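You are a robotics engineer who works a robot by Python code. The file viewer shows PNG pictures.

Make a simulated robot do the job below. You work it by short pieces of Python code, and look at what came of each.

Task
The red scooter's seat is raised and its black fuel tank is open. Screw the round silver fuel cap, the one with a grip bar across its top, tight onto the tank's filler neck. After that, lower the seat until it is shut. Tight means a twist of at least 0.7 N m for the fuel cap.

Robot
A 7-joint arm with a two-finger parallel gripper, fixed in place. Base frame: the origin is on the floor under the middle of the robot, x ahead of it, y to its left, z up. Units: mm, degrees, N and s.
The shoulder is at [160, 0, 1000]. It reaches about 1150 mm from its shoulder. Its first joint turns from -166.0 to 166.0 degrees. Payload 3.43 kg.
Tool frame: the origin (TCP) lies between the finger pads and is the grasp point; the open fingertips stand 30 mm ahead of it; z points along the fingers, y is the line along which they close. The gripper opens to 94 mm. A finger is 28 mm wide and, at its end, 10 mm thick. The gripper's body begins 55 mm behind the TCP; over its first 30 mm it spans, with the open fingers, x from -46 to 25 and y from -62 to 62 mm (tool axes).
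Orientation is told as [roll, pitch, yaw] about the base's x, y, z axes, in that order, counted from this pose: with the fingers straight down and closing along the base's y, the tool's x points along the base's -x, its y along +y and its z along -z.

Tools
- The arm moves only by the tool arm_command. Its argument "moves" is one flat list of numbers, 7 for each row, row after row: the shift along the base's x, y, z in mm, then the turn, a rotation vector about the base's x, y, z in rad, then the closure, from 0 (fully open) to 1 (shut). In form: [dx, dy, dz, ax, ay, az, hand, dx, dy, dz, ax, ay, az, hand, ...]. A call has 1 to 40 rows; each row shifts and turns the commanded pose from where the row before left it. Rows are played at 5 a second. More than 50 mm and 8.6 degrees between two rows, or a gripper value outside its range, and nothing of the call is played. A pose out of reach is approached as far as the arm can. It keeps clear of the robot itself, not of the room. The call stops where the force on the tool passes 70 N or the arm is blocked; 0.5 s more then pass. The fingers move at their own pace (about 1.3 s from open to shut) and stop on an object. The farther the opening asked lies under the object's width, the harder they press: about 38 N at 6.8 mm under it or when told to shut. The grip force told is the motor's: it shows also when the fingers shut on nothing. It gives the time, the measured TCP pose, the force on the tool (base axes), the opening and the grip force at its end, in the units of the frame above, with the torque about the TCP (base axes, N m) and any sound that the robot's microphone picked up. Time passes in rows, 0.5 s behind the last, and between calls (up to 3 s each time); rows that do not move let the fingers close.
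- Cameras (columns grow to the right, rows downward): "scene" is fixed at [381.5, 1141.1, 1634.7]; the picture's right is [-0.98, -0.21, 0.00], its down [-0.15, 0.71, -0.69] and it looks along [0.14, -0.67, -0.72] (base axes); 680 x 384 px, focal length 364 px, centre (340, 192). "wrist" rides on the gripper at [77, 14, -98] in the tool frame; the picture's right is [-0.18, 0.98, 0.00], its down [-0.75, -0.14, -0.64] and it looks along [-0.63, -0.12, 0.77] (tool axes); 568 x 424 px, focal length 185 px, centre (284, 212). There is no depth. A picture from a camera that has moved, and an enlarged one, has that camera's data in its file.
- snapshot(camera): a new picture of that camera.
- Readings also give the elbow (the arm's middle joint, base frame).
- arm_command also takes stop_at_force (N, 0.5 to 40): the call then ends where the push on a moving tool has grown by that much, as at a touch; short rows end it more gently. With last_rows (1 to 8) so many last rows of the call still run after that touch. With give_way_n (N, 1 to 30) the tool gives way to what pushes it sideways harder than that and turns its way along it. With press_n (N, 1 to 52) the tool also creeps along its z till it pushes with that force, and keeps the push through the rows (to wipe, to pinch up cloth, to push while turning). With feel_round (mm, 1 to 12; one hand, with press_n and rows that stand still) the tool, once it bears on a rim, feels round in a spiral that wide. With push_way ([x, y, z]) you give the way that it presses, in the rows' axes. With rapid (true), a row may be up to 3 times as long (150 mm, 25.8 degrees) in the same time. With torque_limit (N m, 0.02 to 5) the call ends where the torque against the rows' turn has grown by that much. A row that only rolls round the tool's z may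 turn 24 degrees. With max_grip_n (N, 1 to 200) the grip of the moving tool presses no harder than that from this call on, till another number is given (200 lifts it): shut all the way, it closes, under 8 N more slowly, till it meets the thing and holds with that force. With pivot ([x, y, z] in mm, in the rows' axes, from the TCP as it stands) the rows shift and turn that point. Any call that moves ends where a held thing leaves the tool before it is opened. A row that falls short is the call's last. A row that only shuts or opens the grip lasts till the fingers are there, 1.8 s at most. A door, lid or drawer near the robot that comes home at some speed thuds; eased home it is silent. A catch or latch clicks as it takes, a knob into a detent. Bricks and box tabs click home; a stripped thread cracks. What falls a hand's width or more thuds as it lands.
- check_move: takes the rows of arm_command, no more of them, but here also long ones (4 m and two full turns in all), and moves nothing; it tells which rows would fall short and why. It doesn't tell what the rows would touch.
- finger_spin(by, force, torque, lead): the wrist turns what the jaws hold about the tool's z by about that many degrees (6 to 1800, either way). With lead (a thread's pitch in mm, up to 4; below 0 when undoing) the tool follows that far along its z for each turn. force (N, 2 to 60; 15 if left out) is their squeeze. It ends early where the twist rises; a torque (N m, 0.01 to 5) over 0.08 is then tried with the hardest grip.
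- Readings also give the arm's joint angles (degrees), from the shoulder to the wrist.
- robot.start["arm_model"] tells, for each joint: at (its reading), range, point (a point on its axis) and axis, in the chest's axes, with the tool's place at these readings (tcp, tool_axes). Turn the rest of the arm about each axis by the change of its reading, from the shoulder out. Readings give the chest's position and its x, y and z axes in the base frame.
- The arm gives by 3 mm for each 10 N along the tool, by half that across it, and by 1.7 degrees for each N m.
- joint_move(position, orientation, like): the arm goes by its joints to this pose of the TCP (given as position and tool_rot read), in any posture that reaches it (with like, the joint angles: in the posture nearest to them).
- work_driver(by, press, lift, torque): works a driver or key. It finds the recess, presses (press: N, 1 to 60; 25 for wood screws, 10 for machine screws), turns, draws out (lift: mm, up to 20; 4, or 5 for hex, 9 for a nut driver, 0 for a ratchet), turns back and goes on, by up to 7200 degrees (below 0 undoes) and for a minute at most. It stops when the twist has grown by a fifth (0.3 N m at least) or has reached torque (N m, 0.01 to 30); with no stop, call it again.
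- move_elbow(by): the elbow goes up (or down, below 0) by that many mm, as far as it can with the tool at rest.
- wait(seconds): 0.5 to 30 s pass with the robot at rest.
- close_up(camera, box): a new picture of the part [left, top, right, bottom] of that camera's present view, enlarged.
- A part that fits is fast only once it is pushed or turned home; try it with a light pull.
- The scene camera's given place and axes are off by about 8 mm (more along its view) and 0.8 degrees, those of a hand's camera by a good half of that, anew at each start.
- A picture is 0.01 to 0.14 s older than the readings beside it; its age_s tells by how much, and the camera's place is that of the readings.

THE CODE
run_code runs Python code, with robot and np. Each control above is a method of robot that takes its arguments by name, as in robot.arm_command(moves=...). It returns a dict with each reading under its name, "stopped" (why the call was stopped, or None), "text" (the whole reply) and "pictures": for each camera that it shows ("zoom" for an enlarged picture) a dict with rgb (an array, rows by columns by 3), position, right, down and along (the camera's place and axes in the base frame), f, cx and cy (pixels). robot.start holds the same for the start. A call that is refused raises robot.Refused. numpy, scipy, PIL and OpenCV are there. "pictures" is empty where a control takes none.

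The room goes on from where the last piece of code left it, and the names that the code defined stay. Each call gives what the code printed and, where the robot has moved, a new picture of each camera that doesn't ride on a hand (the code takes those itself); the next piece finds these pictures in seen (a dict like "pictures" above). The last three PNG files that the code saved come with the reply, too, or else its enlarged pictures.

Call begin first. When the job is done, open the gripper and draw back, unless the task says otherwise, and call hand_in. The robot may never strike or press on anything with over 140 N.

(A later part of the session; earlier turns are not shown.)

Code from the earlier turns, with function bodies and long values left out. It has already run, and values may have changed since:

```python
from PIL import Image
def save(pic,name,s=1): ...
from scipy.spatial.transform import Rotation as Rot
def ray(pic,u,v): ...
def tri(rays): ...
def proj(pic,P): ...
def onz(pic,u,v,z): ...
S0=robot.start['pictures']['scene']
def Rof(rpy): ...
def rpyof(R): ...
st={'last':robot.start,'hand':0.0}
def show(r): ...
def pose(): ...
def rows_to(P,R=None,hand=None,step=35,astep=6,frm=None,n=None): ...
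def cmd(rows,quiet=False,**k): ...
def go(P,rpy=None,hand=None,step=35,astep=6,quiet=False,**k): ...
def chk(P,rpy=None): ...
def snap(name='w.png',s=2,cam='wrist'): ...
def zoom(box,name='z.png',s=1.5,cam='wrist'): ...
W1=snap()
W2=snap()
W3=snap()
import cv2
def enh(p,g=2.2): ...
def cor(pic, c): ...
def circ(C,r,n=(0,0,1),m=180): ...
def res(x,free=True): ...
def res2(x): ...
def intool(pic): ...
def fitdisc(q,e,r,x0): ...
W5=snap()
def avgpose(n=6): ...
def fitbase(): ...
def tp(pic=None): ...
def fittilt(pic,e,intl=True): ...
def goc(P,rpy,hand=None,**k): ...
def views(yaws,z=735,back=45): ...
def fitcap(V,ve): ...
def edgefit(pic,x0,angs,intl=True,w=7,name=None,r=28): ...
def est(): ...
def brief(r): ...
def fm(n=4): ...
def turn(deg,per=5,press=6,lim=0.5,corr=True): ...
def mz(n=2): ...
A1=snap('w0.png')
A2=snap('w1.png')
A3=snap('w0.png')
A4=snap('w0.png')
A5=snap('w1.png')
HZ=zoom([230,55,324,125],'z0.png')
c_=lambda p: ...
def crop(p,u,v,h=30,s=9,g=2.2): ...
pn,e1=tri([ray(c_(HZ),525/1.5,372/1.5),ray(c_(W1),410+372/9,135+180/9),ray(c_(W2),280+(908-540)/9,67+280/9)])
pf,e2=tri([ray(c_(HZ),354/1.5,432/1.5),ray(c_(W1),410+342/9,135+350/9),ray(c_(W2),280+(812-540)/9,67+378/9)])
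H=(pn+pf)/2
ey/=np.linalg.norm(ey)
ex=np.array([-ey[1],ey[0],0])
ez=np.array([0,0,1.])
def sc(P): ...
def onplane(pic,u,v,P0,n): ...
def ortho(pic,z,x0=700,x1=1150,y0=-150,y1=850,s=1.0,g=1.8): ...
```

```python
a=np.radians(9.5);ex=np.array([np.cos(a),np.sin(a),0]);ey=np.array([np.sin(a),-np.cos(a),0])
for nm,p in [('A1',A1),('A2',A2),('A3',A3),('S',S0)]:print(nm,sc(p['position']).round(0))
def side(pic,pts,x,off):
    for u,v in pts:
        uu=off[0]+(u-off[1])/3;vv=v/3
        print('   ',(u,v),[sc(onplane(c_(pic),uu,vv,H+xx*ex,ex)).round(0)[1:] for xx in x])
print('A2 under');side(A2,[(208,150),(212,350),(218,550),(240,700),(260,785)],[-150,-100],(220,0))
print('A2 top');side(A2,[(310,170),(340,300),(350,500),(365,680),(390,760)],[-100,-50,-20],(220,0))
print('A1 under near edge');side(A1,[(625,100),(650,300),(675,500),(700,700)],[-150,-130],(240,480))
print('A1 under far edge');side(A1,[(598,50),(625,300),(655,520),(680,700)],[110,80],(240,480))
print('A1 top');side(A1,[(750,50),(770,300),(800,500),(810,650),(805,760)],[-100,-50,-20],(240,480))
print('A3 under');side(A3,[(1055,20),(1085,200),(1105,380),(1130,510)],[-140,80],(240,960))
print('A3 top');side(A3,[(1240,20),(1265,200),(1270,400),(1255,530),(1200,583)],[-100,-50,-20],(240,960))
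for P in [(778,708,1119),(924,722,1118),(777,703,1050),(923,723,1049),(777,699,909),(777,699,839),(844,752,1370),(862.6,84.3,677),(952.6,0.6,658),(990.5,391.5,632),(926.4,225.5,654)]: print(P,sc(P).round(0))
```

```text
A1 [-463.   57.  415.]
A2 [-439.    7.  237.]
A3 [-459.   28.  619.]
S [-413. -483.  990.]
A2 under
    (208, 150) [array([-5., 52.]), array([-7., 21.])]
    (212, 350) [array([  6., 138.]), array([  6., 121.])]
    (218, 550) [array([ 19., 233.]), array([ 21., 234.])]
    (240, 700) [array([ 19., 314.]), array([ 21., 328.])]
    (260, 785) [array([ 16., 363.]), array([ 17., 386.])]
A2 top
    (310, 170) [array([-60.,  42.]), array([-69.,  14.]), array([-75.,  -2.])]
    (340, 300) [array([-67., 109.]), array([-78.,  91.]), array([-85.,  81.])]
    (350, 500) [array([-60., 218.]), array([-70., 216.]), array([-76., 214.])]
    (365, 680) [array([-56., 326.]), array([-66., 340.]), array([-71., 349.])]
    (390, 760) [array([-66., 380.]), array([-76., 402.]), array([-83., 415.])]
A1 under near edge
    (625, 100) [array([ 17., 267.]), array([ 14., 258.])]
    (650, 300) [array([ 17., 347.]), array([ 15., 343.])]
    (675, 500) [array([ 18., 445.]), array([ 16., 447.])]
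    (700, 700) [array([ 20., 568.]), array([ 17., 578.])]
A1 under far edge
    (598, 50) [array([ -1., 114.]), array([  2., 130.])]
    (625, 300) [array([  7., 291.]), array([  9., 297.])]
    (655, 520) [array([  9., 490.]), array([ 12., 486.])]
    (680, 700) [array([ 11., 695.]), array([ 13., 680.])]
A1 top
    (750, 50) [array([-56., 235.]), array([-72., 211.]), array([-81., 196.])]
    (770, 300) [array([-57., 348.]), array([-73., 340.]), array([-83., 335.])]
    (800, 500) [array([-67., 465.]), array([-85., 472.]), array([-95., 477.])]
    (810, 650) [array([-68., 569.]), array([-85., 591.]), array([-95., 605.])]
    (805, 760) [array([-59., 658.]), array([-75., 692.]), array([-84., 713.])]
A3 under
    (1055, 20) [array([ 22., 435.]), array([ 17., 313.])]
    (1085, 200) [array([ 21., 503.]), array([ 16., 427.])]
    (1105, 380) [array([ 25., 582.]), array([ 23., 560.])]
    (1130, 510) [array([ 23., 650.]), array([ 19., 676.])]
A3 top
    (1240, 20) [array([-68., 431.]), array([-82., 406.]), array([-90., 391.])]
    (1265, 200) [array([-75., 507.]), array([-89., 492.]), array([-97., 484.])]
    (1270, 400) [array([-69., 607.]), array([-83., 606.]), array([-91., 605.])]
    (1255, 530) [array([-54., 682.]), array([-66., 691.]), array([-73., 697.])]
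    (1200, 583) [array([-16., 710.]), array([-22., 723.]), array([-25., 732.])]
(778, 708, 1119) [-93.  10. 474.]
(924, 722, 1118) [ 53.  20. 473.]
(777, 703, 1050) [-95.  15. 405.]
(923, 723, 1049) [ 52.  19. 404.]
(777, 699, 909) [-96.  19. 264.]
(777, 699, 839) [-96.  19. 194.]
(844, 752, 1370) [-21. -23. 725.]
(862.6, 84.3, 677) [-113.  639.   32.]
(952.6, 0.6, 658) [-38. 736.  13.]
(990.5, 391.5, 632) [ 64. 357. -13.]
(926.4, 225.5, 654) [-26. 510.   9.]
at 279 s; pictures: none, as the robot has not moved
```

```python
def un(x,y,z): return H+x*ex+y*ey+z*ez
print('bracket',sc(tri([ray(c_(W3),614/2,93/2),ray(c_(W1),617/2,306/2)])[0]).round(0))
print('plug',sc(tri([ray(c_(W3),706/2,28/2),ray(c_(W1),656/2,272/2)])[0]).round(0))
print('rail at tank', sc(onplane(c_(W5),450/2,135/2,un(-118,0,0),ex)).round(0), sc(onplane(c_(W1),520/2,368/2,un(-118,0,0),ex)).round(0))
r=goc([800,300,1200],[0,-60,80],quiet=True);print(r['position'],r['joint angles'],r['stopped'])
r=goc([650,380,1280],[0,-65,50],quiet=True);print(r['position'],r['joint angles'],r['stopped'])
r=goc([560,620,1260],[0,-75,12],quiet=True);print(r['position'],r['joint angles'],r['elbow'],r['stopped'])
RG=np.array([-ez,-ey,ex]).T
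def seatpose(th,x,off,rad):
    # th: degrees lowered from the present open position
    Q=Rot.from_rotvec(np.radians(th)*ex).as_matrix()
    return H+Q@(x*ex+off*ey+rad*ez),Q@RG
print(seatpose(85,-140,-25,540)[0],seatpose(0,-140,-25,540)[0])
def chain(poses,hand=0,frm=None):
    rows=[];cur=frm if frm else tp()
    for P,R in poses:
        rows+=rows_to(P,R,hand,frm=cur,n=1);cur=(P,R)
    return rows
ps=[seatpose(0,-260,-25,540),seatpose(0,-135,-25,540)]+[seatpose(t,-135,-25,540) for t in range(10,91,10)]+[seatpose(87,-260,-25,540)]
print(robot.check_move(moves=[float(x) for row in chain(ps) for x in row])['text'])
```

```text
bracket [-147.  414. -112.]
plug [-161.  327. -171.]
rail at tank [-118.  538.   23.] [-118.  616.  -56.]
[801.1, 298.0, 1196.5] [-140.7, -60.7, -81.7, 96.5, -33.0, 38.9, -31.5] None
[648.3, 381.6, 1282.0] [-116.7, -14.7, -72.2, 115.6, -20.9, 4.8, 6.1] None
[563.8, 618.2, 1259.9] [-103.1, 22.8, -43.5, 96.6, 103.9, -41.8, -72.4] [140.0, 224.2, 1444.9] None
[818.64013685 181.57863889 716.88005072] [ 726.08701093  734.65431058 1184.91108218]
every row is in reach
at 287 s; pictures: scene
```

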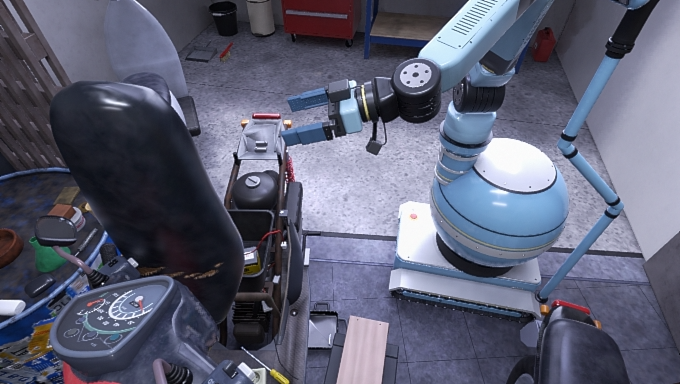

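```python
def goR(P,R,hand=None,step=30,astep=6,**k):
    return cmd(rows_to(P,R,hand,frm=tp(),step=step,astep=astep),**k)
r=goR(*seatpose(0,-270,-25,540),hand=0)
B1=snap('w0.png');p,R=tp(B1);print(sc(p).round(1))
u,v=proj(seen['scene'],un(-150,-25,540));zoom([u-110,v-62,u+110,v+62],'z1.png',cam='scene')
```

```text
{'t': 288.2, 'position': [595.4, 712.6, 1183.1], 'tool_rot': [44.3, -89.4, -34.6], 'wrist_force': [0.2, -0.4, 0.4], 'moment': [0.0, -0.02, 0.0], 'finger_gap': 93.8, 'finger_force': 0.1, 'joint angles': [-100.7, 43.3, -47.4, 87.3, 94.2, -43.2, -51.3], 'elbow': [120.4, 361.8, 1342.0], 'stopped': None}
  > joints allow a turn about the tool's z of: [260.0, -120.0]
[-272.8  -25.3  538.2]
at 288 s; pictures: scene, w0.png, z1.png
```

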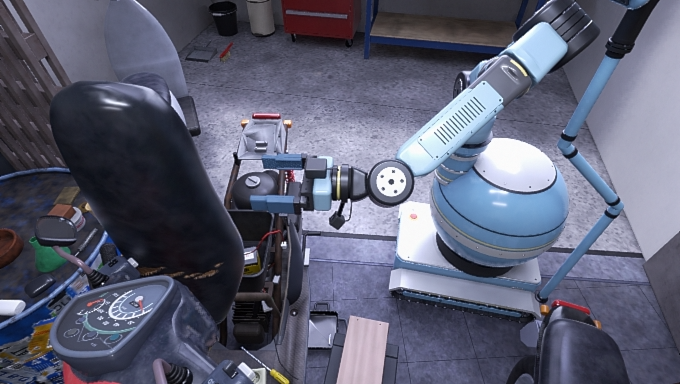

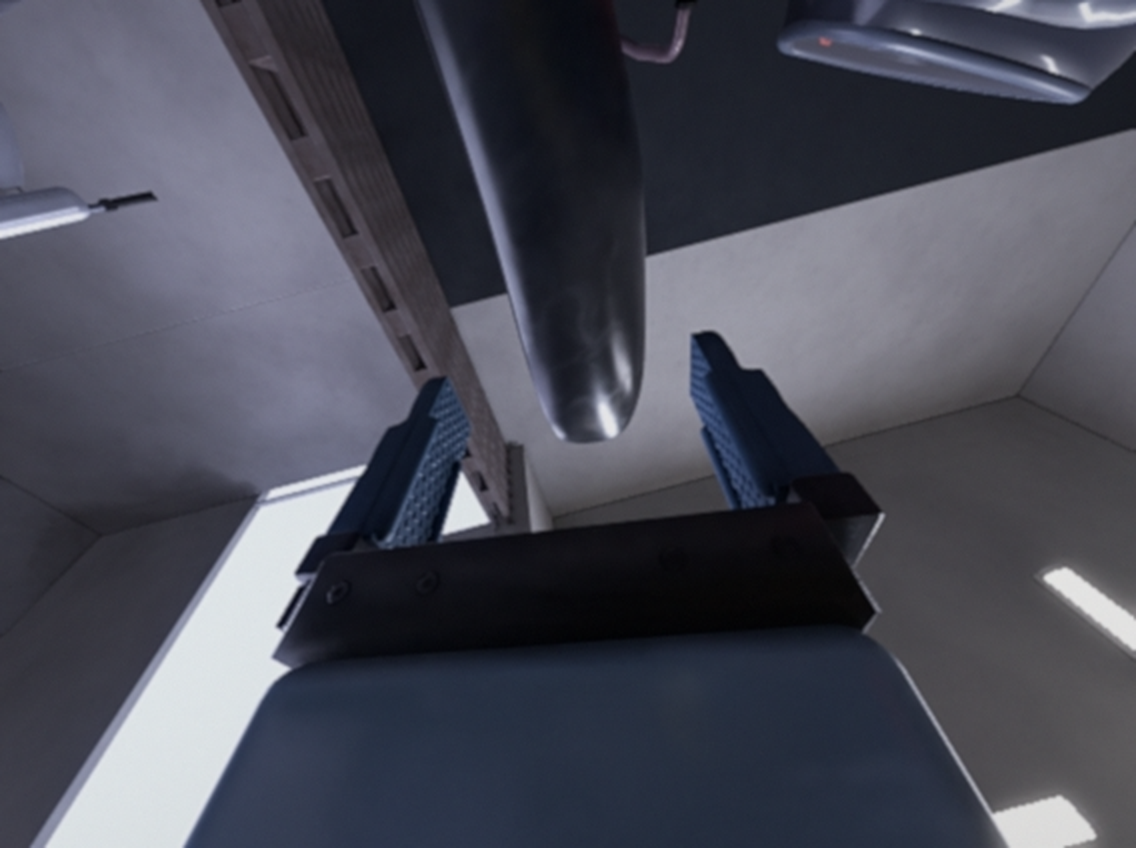

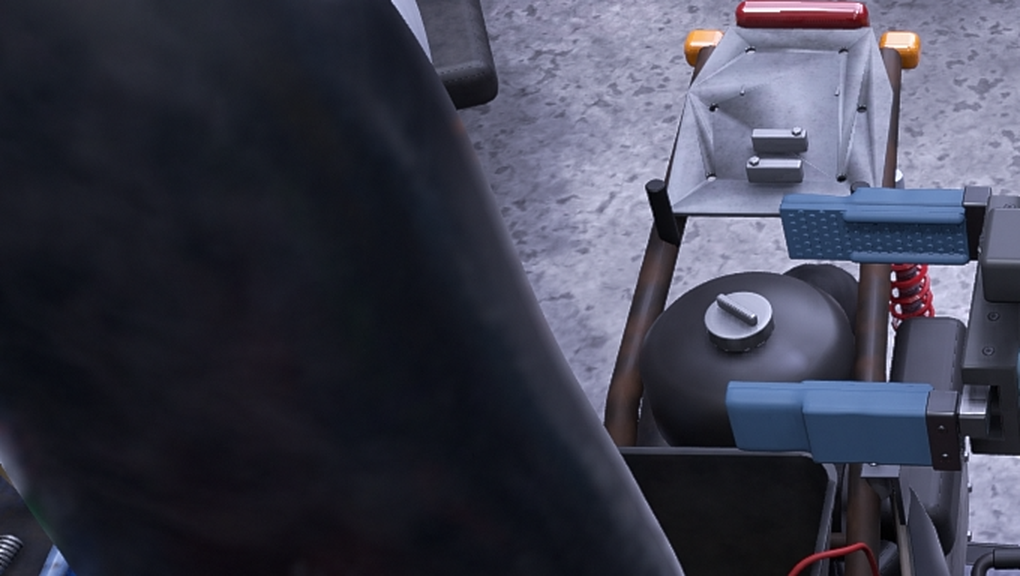

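```python
from matplotlib.path import Path
```

```text
Traceback (most recent call last):
  File "code64", line 2, in <module>
    from matplotlib.path import Path
ModuleNotFoundError: No module named 'matplotlib'
at 288 s; pictures: none, as the robot has not moved
```

```python
sil=[(c_(B1),np.array([(415,0),(450,110),(480,205),(510,300),(535,385),(556,435),(590,443),(625,430),(642,380),(647,260),(641,160),(626,60),(617,0)])/2),
(c_(A3),np.array([(541,0),(562,120),(575,230),(590,320),(605,372),(637,387),(668,375),(684,330),(687,250),(683,130),(668,0)])/2),
(c_(A1),np.array([(556,0),(566,130),(576,220),(590,310),(606,410),(630,520),(697,510),(700,440),(690,300),(675,200),(662,0)])/2),
(c_(A4),np.array([(456,0),(458,80),(466,160),(490,225),(520,290),(540,385),(560,425),(610,442),(660,420),(671,380),(671,300),(672,200),(670,100),(652,0)])/2),
(S0,np.array([(100,235),(108,190),(150,165),(230,163),(310,180),(345,215),(385,300),(420,370),(455,420),(482,470),(486,530),(470,600),(430,650),(330,560),(215,470),(170,390),(120,300)])/2)]
xs=np.arange(-200,161,4);ys=np.arange(-110,51,4)
for rad in (500,560):
    print('r',rad)
    for x in xs[::2]:
        ins=[y for y in np.arange(-110,51,1) if all(cv2.pointPolygonTest(pl.astype(np.float32),tuple(map(float,proj(pc,un(x,y,rad)))),False)>=0 for pc,pl in sil)]
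        if ins and (x<-60 or x>40):print(x,min(ins),max(ins),end=' | ')
    print()
```

```text
r 500
-136 -54 6 | -128 -57 16 | -120 -59 17 | -112 -62 19 | -104 -65 20 | -96 -68 20 | -88 -70 20 | -80 -73 20 | -72 -76 20 | -64 -79 20 | 48 -73 15 | 56 -65 14 | 64 -57 13 | 72 -48 8 | 80 -40 -14 | 
r 560
-128 -57 10 | -120 -60 17 | -112 -63 19 | -104 -65 21 | -96 -68 22 | -88 -71 22 | -80 -74 22 | -72 -76 22 | -64 -79 22 | 48 -65 14 | 56 -57 13 | 64 -48 13 | 72 -40 3 | 80 -32 -19 |
at 288 s; pictures: none, as the robot has not moved
```

```python
r=goR(*seatpose(0,-178,-23,530),hand=0,step=15,stop_at_force=5)
B2=snap('w0.png');p,R=tp(B2);print(sc(p).round(1),sc(r['position']).round(1),np.degrees(Rot.from_matrix(R@RG.T).as_rotvec()).round(1))
u,v=proj(seen['scene'],un(-150,-25,540));zoom([u-70,v-40,u+70,v+40],'z1.png',cam='scene')
```

```text
{'t': 292.3, 'position': [691.0, 728.8, 1175.1], 'tool_rot': [16.0, -89.9, -6.3], 'wrist_force': [-0.3, -0.7, -0.1], 'moment': [-0.01, 0.01, -0.01], 'finger_gap': 93.8, 'finger_force': 0.0, 'joint angles': [-90.4, 48.6, -45.8, 77.5, 94.8, -37.7, -53.2], 'elbow': [186.4, 392.7, 1307.9], 'stopped': None}
  > joints allow a turn about the tool's z of: [260.0, -110.0]
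[-175.9  -24.5  531.1] [-175.6  -25.   530.2] [-0.1  0.1  0.3]
at 292 s; pictures: scene, w0.png, z1.png
```

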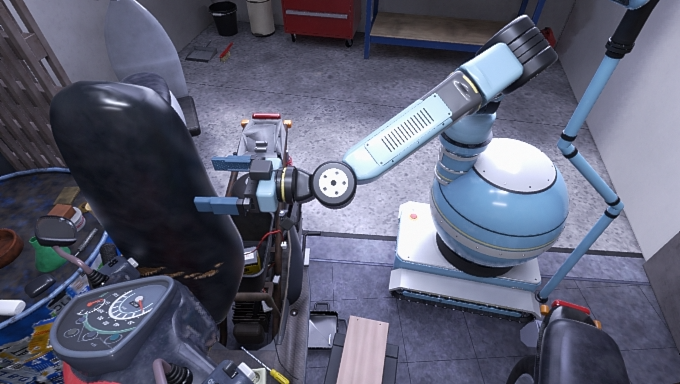

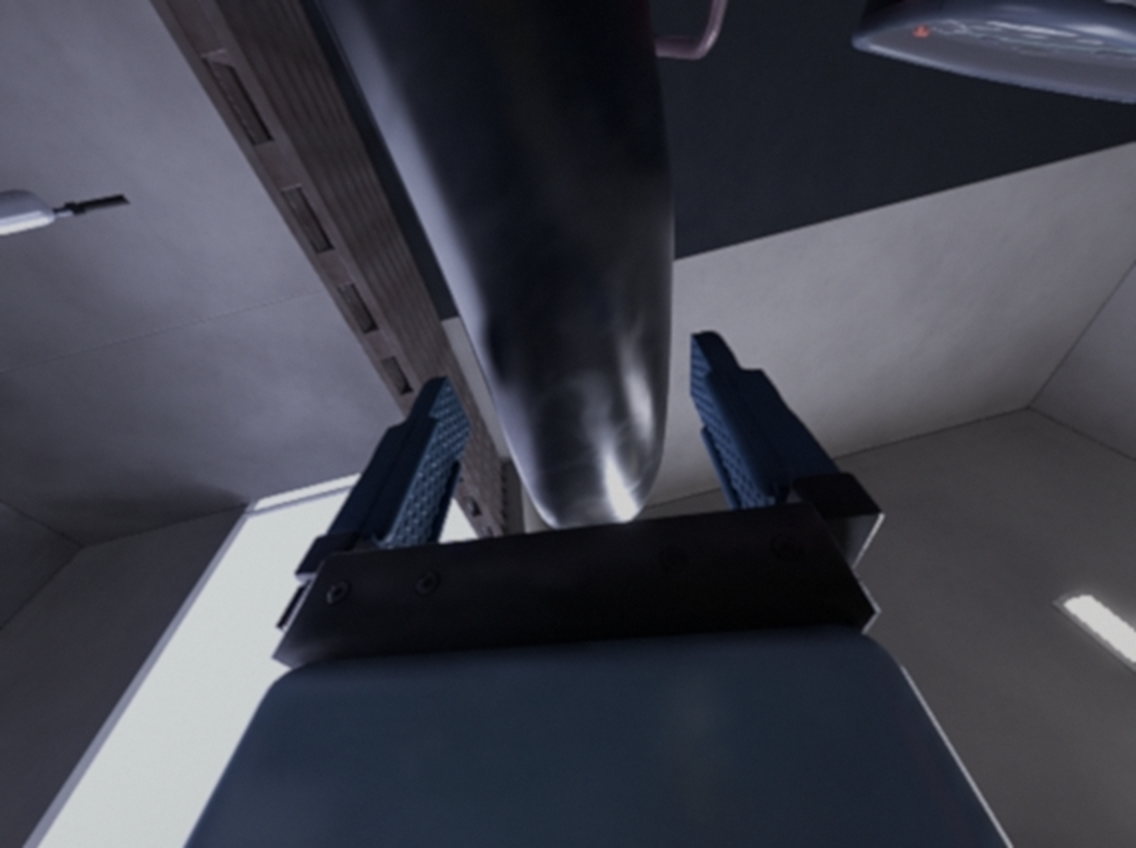

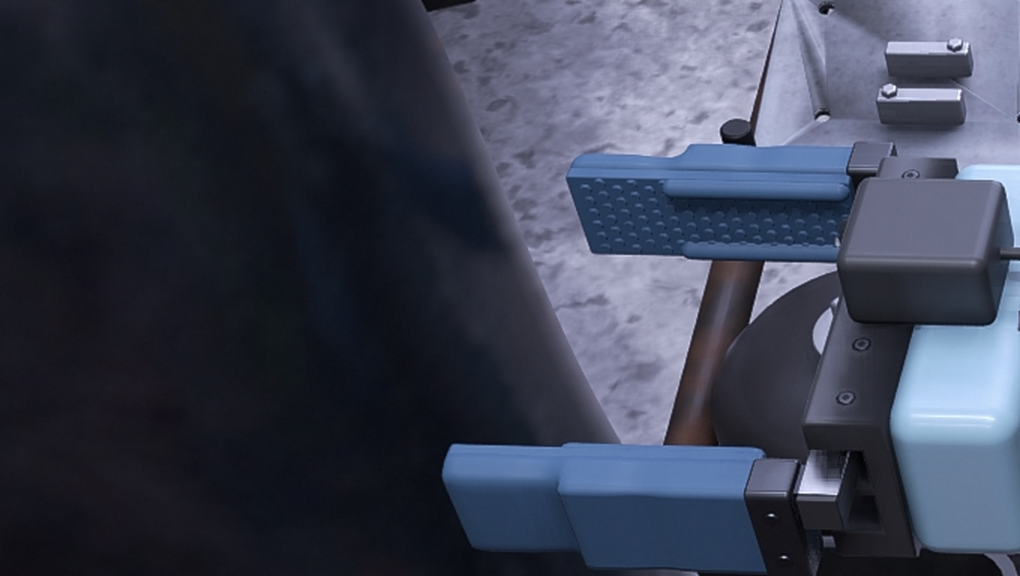

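```python
q=c_(B2)
for nm,pts in [('under',[(440,255),(463,320),(490,390)]),('top',[(674,250),(672,320),(668,400)])]:
    for u,v in pts: print(nm,[sc(onplane(q,u/2,v/2,H+xx*ex,ex)).round(0)[1:] for xx in (-125,-110,-95)])
r=goR(*seatpose(0,-128,-23,530),hand=0,step=4,stop_at_force=4)
B3=snap('w0.png');p,R=tp(B3);print(sc(p).round(1),sc(r['position']).round(1),np.degrees(Rot.from_matrix(R@RG.T).as_rotvec()).round(1))
u,v=proj(seen['scene'],un(-150,-25,540));zoom([u-70,v-40,u+70,v+40],'z1.png',cam='scene')
```

```text
under [array([ 16., 478.]), array([ 21., 481.]), array([ 27., 484.])]
under [array([ 17., 503.]), array([ 22., 509.]), array([ 28., 515.])]
under [array([ 17., 539.]), array([ 22., 548.]), array([ 28., 558.])]
top [array([-70., 493.]), array([-73., 497.]), array([-77., 501.])]
top [array([-69., 520.]), array([-72., 527.]), array([-75., 535.])]
top [array([-66., 561.]), array([-69., 573.]), array([-72., 584.])]
{'t': 295.3, 'position': [731.3, 733.0, 1173.9], 'tool_rot': [156.7, -89.9, -147.1], 'wrist_force': [-0.5, 1.0, 1.0], 'moment': [0.07, -0.01, 0.07], 'finger_gap': 93.9, 'finger_force': 0.0, 'joint angles': [-86.3, 51.1, -45.6, 72.7, 96.4, -35.7, -54.9], 'elbow': [219.3, 405.3, 1287.3], 'stopped': "stopped in row 12: the force on the tool changed by as much as was asked; the commanded pose now lies on the row's line, as far along as the tool got"}
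  > joints allow a turn about the tool's z of: [260.0, -110.0]
  > stopped in row 12: the force on the tool changed by as much as was asked; the commanded pose now lies on the row's line, as far along as the tool got
[-135.7  -22.   530.4] [-135.1  -22.5  529. ] [-0.1 -0.2 -0. ]
at 295 s; pictures: scene, w0.png, z1.png
```

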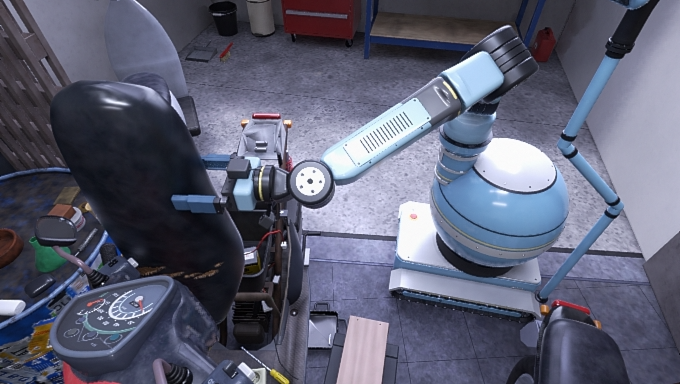

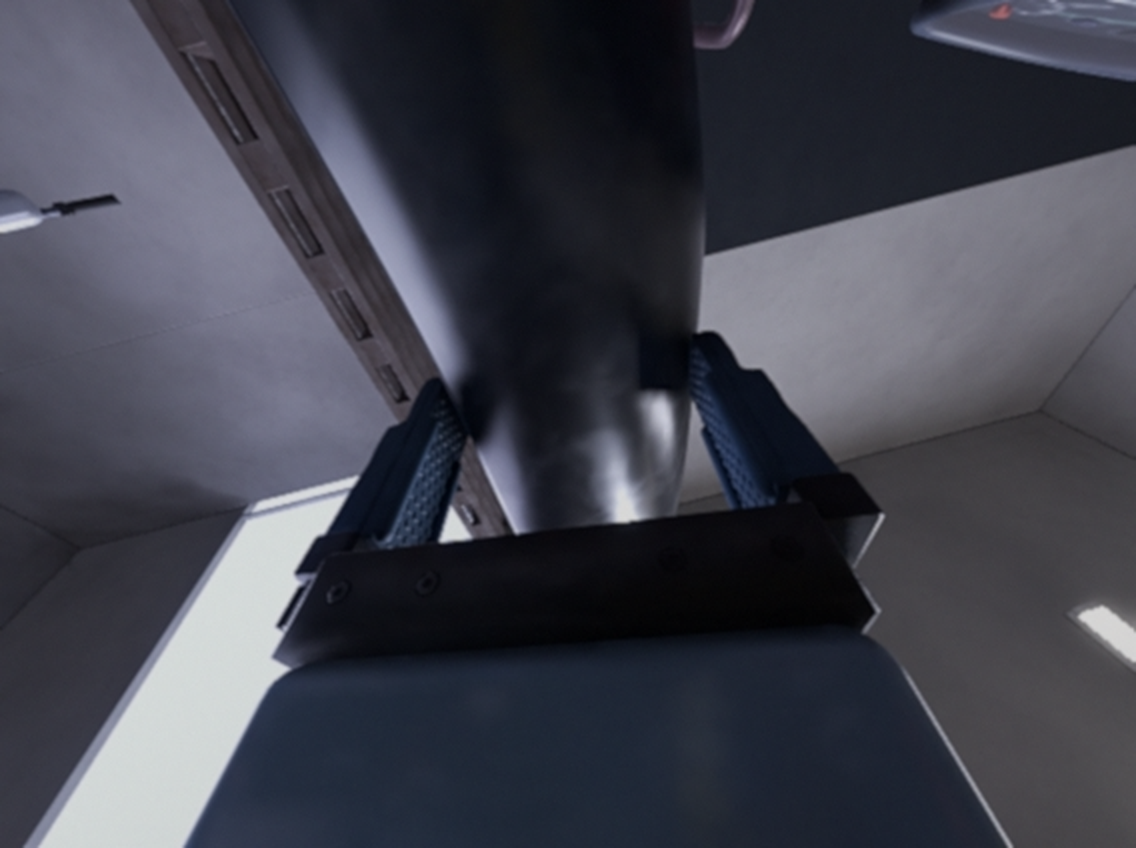

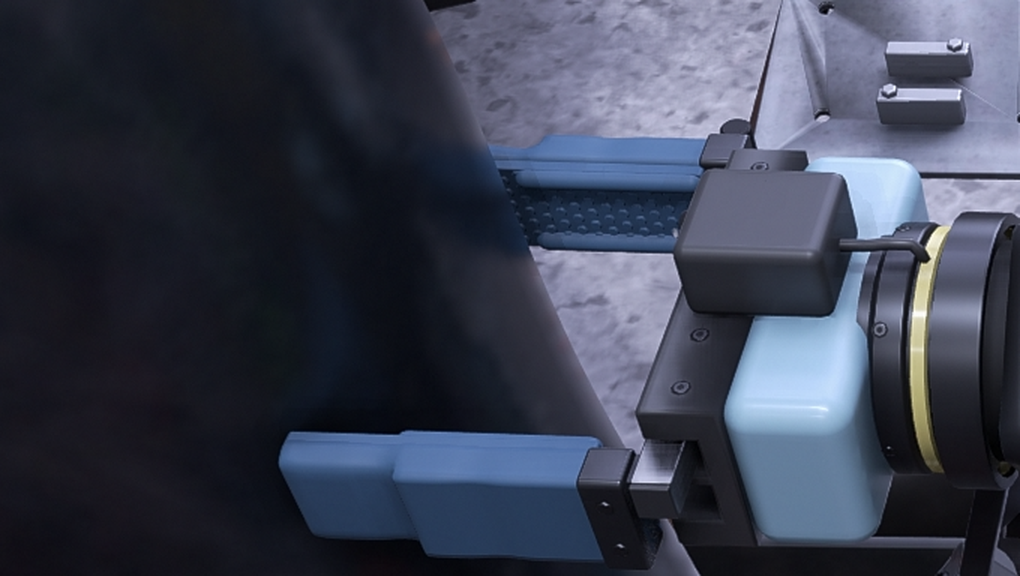

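```python
r=cmd([list(-1.5*ey)+[0,0,0,0]]*2+[list(1.5*ex)+[0,0,0,0]]*7,stop_at_force=4)
B3=snap('w0.png');p,R=tp(B3);print(sc(p).round(1),sc(r['position']).round(1),np.degrees(Rot.from_matrix(R@RG.T).as_rotvec()).round(1))
r=robot.wait(seconds=1);print(r['mean force'],r['moment'])
```

```text
{'t': 297.6, 'position': [737.7, 736.9, 1172.6], 'tool_rot': [-169.4, -89.8, 178.8], 'wrist_force': [-0.6, 1.6, 0.7], 'moment': [-0.01, 0.02, 0.09], 'finger_gap': 93.9, 'finger_force': 0.4, 'joint angles': [-85.3, 51.6, -44.8, 71.2, 96.9, -35.8, -55.9], 'elbow': [224.1, 403.2, 1285.0], 'stopped': "stopped in row 9: the force on the tool changed by as much as was asked; the commanded pose now lies on the row's line, as far along as the tool got"}
  > joints allow a turn about the tool's z of: [260.0, -110.0]
  > stopped in row 9: the force on the tool changed by as much as was asked; the commanded pose now lies on the row's line, as far along as the tool got
[-129.3  -25.5  528.3] [-128.2  -25.3  527.7] [-0.  -0.2  0.1]
[-1.1, 1.12, -0.07] [-0.05, -0.02, 0.08]
at 299 s; pictures: scene, w0.png
```

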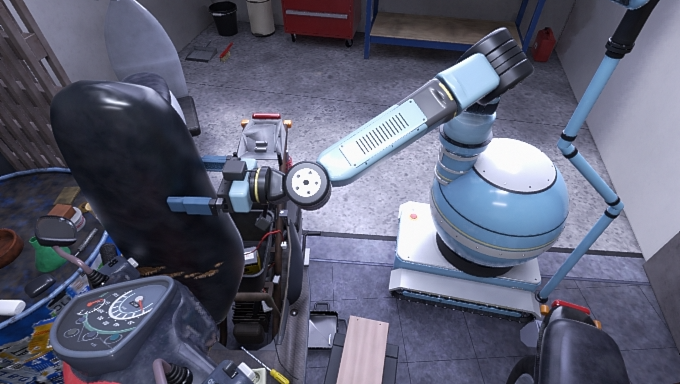

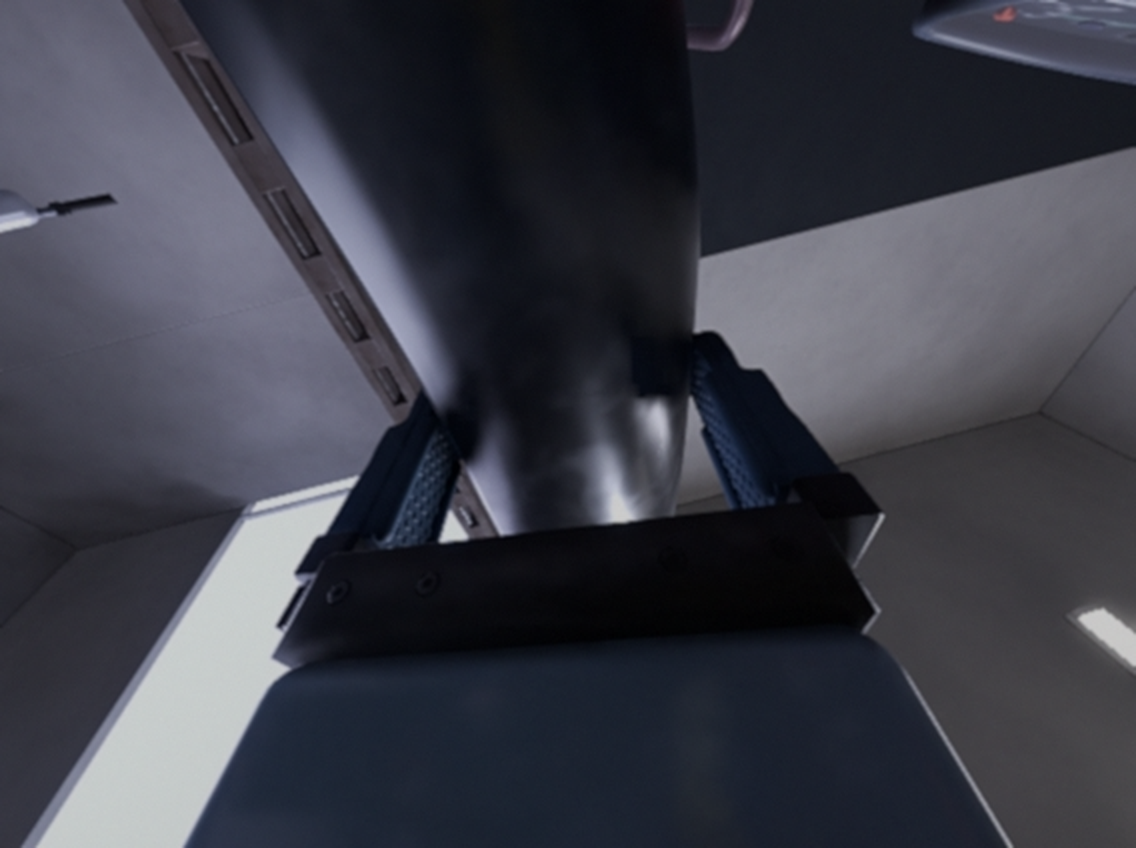

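```python
TH=0.0;X0,OFF,RAD=-130,-25,528
def arc(to,per=1.0,dx=0,dr=0,**k):
    global TH
    n=max(1,int(round(abs(to-TH)/per)));ths=np.linspace(TH,to,n+1);rows=[]
    for a_,b_ in zip(ths[:-1],ths[1:]):
        P0,_=seatpose(a_,X0,OFF,RAD);P1,_=seatpose(b_,X0+dx/n,OFF,RAD+dr/n)
        rows.append(list(P1-P0)+list(np.radians(b_-a_)*ex)+[st['hand']])
    r=cmd(rows,quiet=True,**k);txt=[l for l in r['text'].split('\n') if any(w in l for w in ['sound','heard','click','thud'])]
    TH=to
    r2=robot.wait(seconds=0.6);st['last']=r2
    s_=sc(r2['position']);th=np.degrees(np.arctan2(s_[1],s_[2])-np.arctan2(OFF,RAD))
    Q=Rot.from_rotvec(np.radians(th)*ex).as_matrix();F=np.array(r2['mean force'])
    print('th %.1f x %.1f r %.1f'%(th,s_[0],np.hypot(s_[1],s_[2])),'F(axis,closing,radial)',np.round([F@ex,F@(Q@ey),F@(Q@ez)],1),'M',r2['moment'],'gap',r2['finger_gap'],r2['joint angles'],r['stopped'],txt,[l for l in r2['text'].split('\n') if any(w in l for w in ['sound','heard','click','thud'])])
    if r['stopped']:TH=th
    return r
r=cmd([list(-1.5*ex)+[0,0,0,0]],True)
r=arc(2,per=0.4,stop_at_force=25)
if not r['stopped']:r=arc(6,per=0.5,stop_at_force=25)
if not r['stopped']:r=arc(12,per=0.6,stop_at_force=25)
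B4=snap('w0.png')
```

```text
th 1.9 x -129.7 r 529.1 F(axis,closing,radial) [ 0.1 -0.2 -0. ] M [0.04, 0.03, 0.02] gap 93.9 [-86.1, 50.2, -46.0, 74.4, 94.4, -34.8, -51.4] None [] []
th 6.1 x -130.0 r 529.6 F(axis,closing,radial) [ 0.5  1.3 -0.1] M [0.02, 0.02, 0.01] gap 93.9 [-87.8, 48.6, -49.4, 80.7, 87.9, -32.6, -39.4] None [] []
th 11.8 x -128.9 r 529.1 F(axis,closing,radial) [0.9 2.6 0.6] M [0.01, 0.04, -0.03] gap 93.9 [-89.1, 46.1, -52.3, 88.6, 78.2, -31.1, -23.1] None [] []
at 307 s; pictures: scene, w0.png
```

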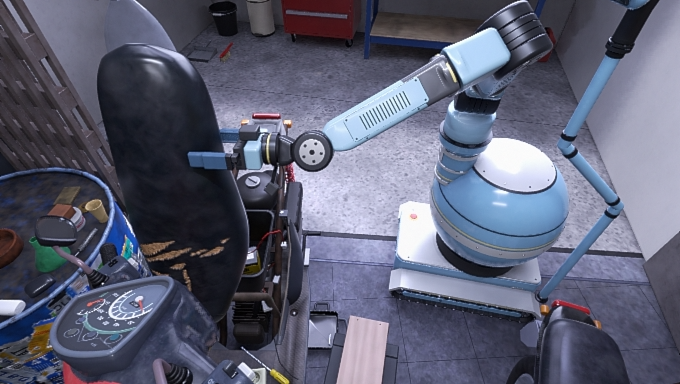

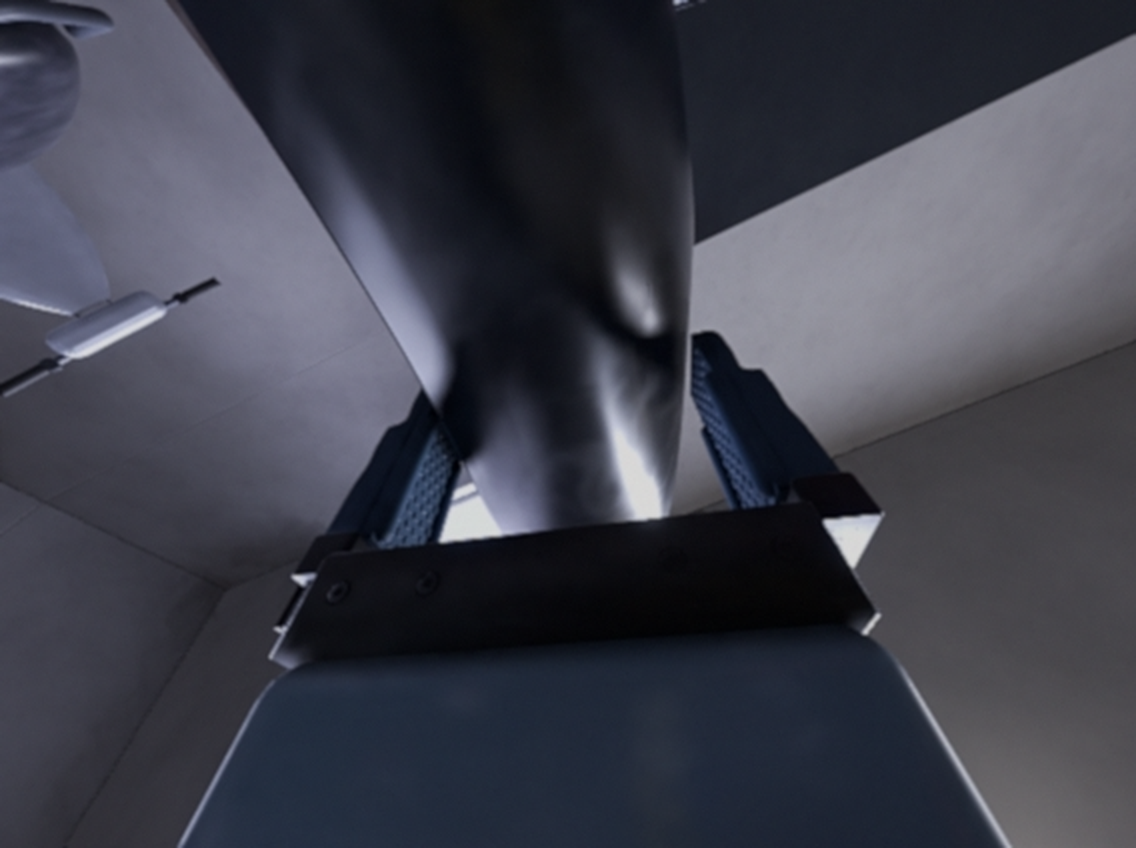

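```python
for to in (20,30,40):
    r=arc(to,per=1.0)
    F=np.array(st['last']['mean force'])
    if r['stopped'] or np.linalg.norm(F)>25:break
B4=snap('w0.png')
```

```text
th 20.0 x -127.6 r 529.6 F(axis,closing,radial) [2.5 4.5 0.1] M [0.02, 0.06, 0.03] gap 93.9 [-87.5, 41.7, -51.6, 98.6, 62.2, -33.5, -0.6] None [] []
th 30.2 x -129.1 r 531.0 F(axis,closing,radial) [ 0.7  6.7 -2. ] M [0.18, 0.17, -0.1] gap 93.9 [-80.5, 36.7, -45.8, 109.0, 46.2, -41.0, 21.4] None [] []
th 40.3 x -128.7 r 529.6 F(axis,closing,radial) [3.7 8.6 0.8] M [0.06, 0.1, -0.03] gap 93.9 [-71.7, 36.0, -40.5, 116.9, 34.3, -49.5, 41.5] None [] []
at 316 s; pictures: scene, w0.png
```

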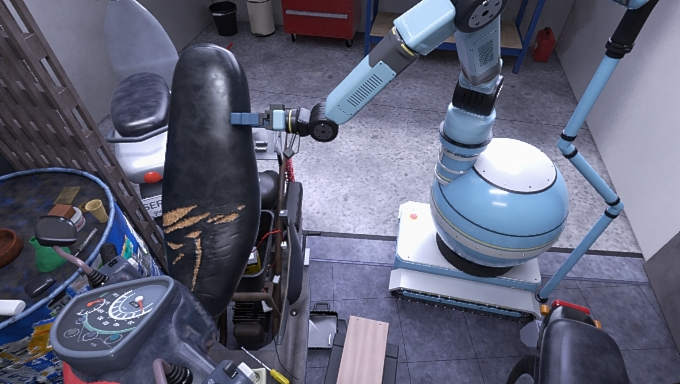

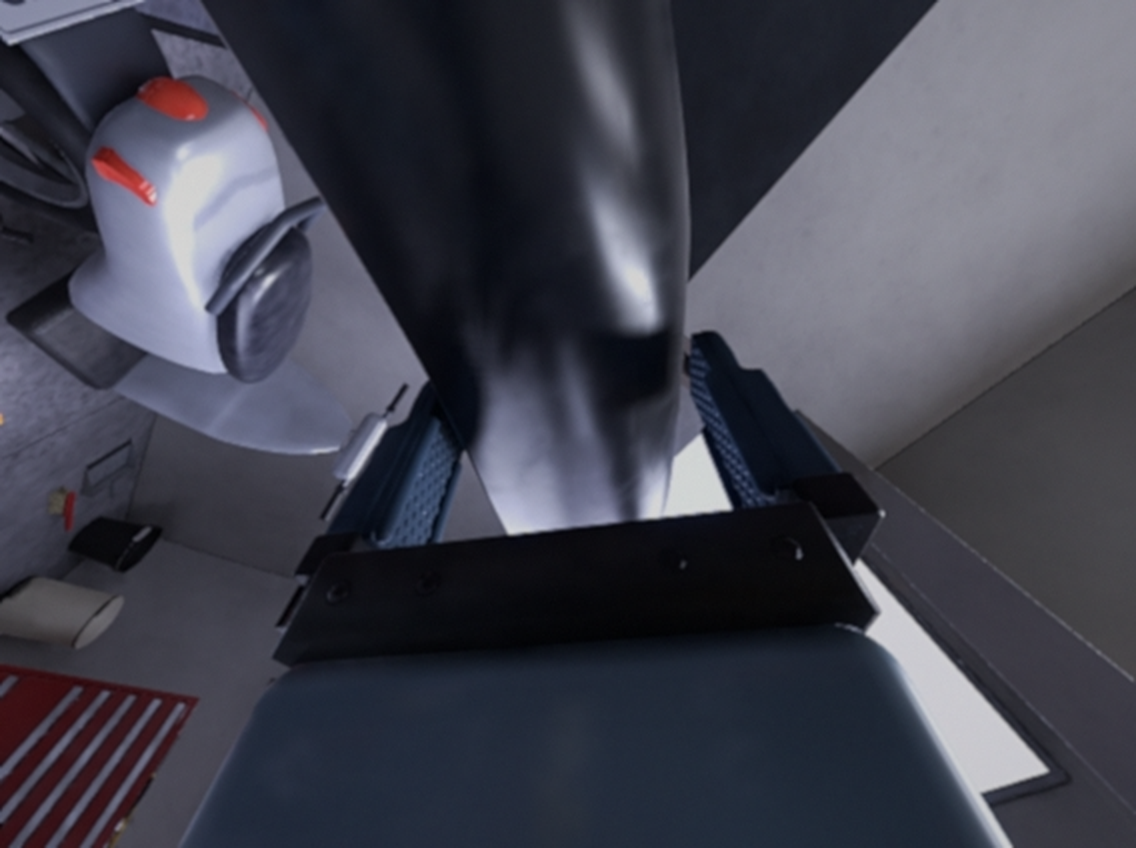

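```python
for to,dx in ((50,3.5),(60,1.5),(70,1.0)):
    r=arc(to,per=1.0,dx=dx)
    F=np.array(st['last']['mean force'])
    if r['stopped'] or np.linalg.norm(F)>28:break
B4=snap('w0.png')
u,v=proj(seen['scene'],st['last']['position']);zoom([u-100,v-56,u+100,v+56],'z1.png',cam='scene')
```

```text
th 50.4 x -125.8 r 529.5 F(axis,closing,radial) [-1.  10.9  1.4] M [0.08, 0.26, -0.27] gap 93.9 [-62.8, 39.5, -36.2, 121.9, 26.6, -58.1, 59.7] None [] []
th 60.4 x -125.1 r 529.5 F(axis,closing,radial) [-0.4 12.5 -0.4] M [0.13, 0.32, -0.19] gap 93.9 [-53.8, 45.9, -31.5, 124.1, 21.5, -67.4, 75.5] None [] []
th 70.2 x -123.1 r 528.0 F(axis,closing,radial) [ 0.5 14.3  2.6] M [0.01, 0.35, -0.2] gap 94.3 [-46.4, 54.5, -27.1, 123.2, 19.5, -76.1, 88.9] None [] []
at 325 s; pictures: scene, w0.png, z1.png
```

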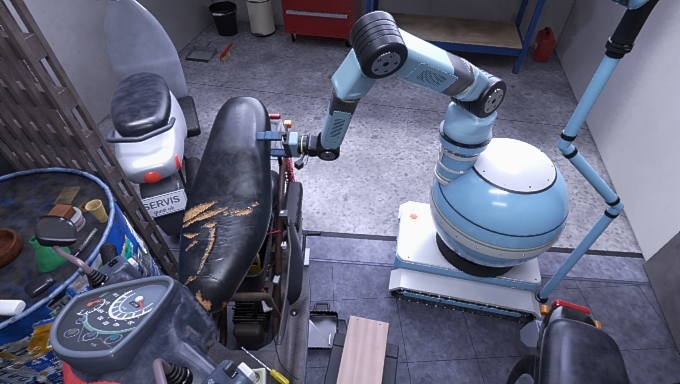

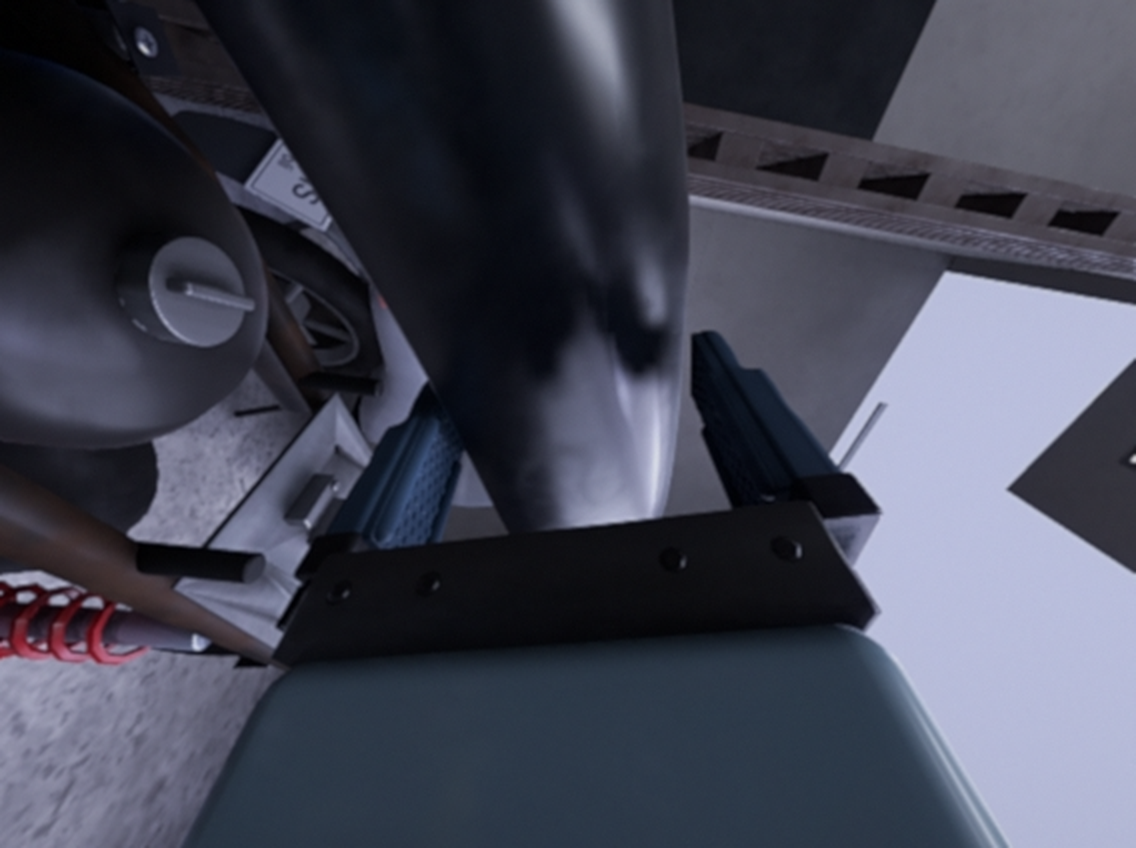

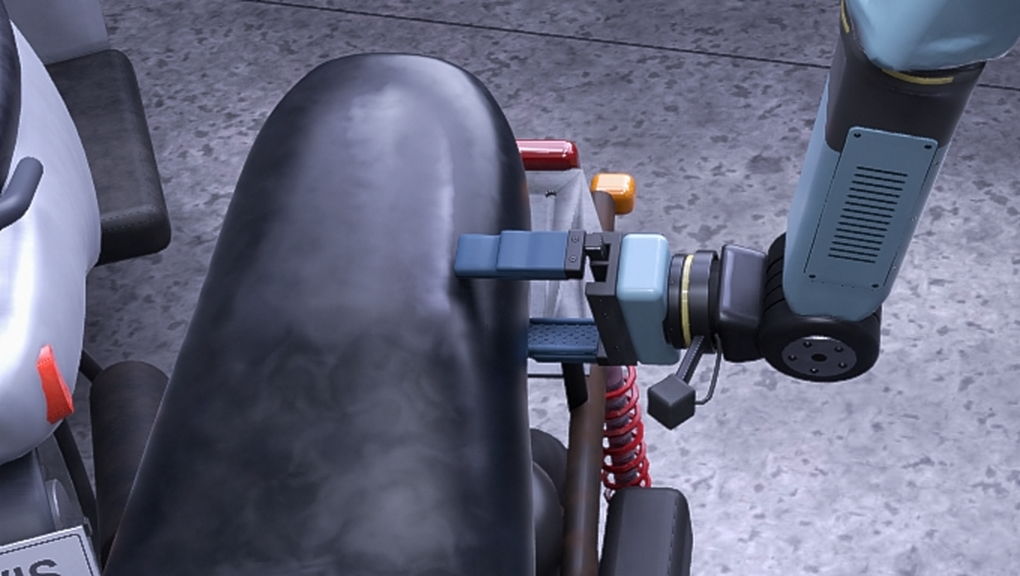

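```python
r=arc(79,per=0.75,dx=1.5)
B4=snap('w0.png')
for to in (81,82,83,84):
    r=arc(to,per=0.2,dx=0.2,stop_at_force=10)
    F=np.array(st['last']['mean force'])
    if r['stopped'] or F[2]>-8:break
B5=snap('w1.png')
```

```text
th 79.4 x -123.8 r 529.1 F(axis,closing,radial) [ 1.3 15.3  4.9] M [-0.05, 0.35, -0.17] gap 94.3 [-40.6, 63.2, -22.8, 119.8, 19.1, -82.7, 98.5] None [] []
th 81.4 x -123.2 r 529.2 F(axis,closing,radial) [-1.1 15.3  3.2] M [-0.03, 0.5, -0.17] gap 94.3 [-39.2, 65.0, -21.6, 118.8, 18.8, -84.1, 100.2] None [] []
th 82.4 x -122.9 r 527.9 F(axis,closing,radial) [-1.  15.2  3.7] M [-0.04, 0.46, -0.19] gap 94.3 [-38.9, 66.2, -21.3, 118.1, 19.3, -84.4, 101.2] None [] []
th 83.4 x -122.9 r 529.3 F(axis,closing,radial) [-2.  14.5  4.7] M [-0.06, 0.48, -0.2] gap 94.3 [-38.2, 67.1, -20.7, 117.5, 19.3, -85.2, 102.0] None [] []
th 83.8 x -121.8 r 527.6 F(axis,closing,radial) [-0.3  0.2  0. ] M [0.0, 0.01, 0.0] gap 93.8 [-37.6, 67.9, -20.1, 116.8, 19.2, -86.6, 102.8] None [] []
at 337 s; pictures: scene, w0.png, w1.png
```

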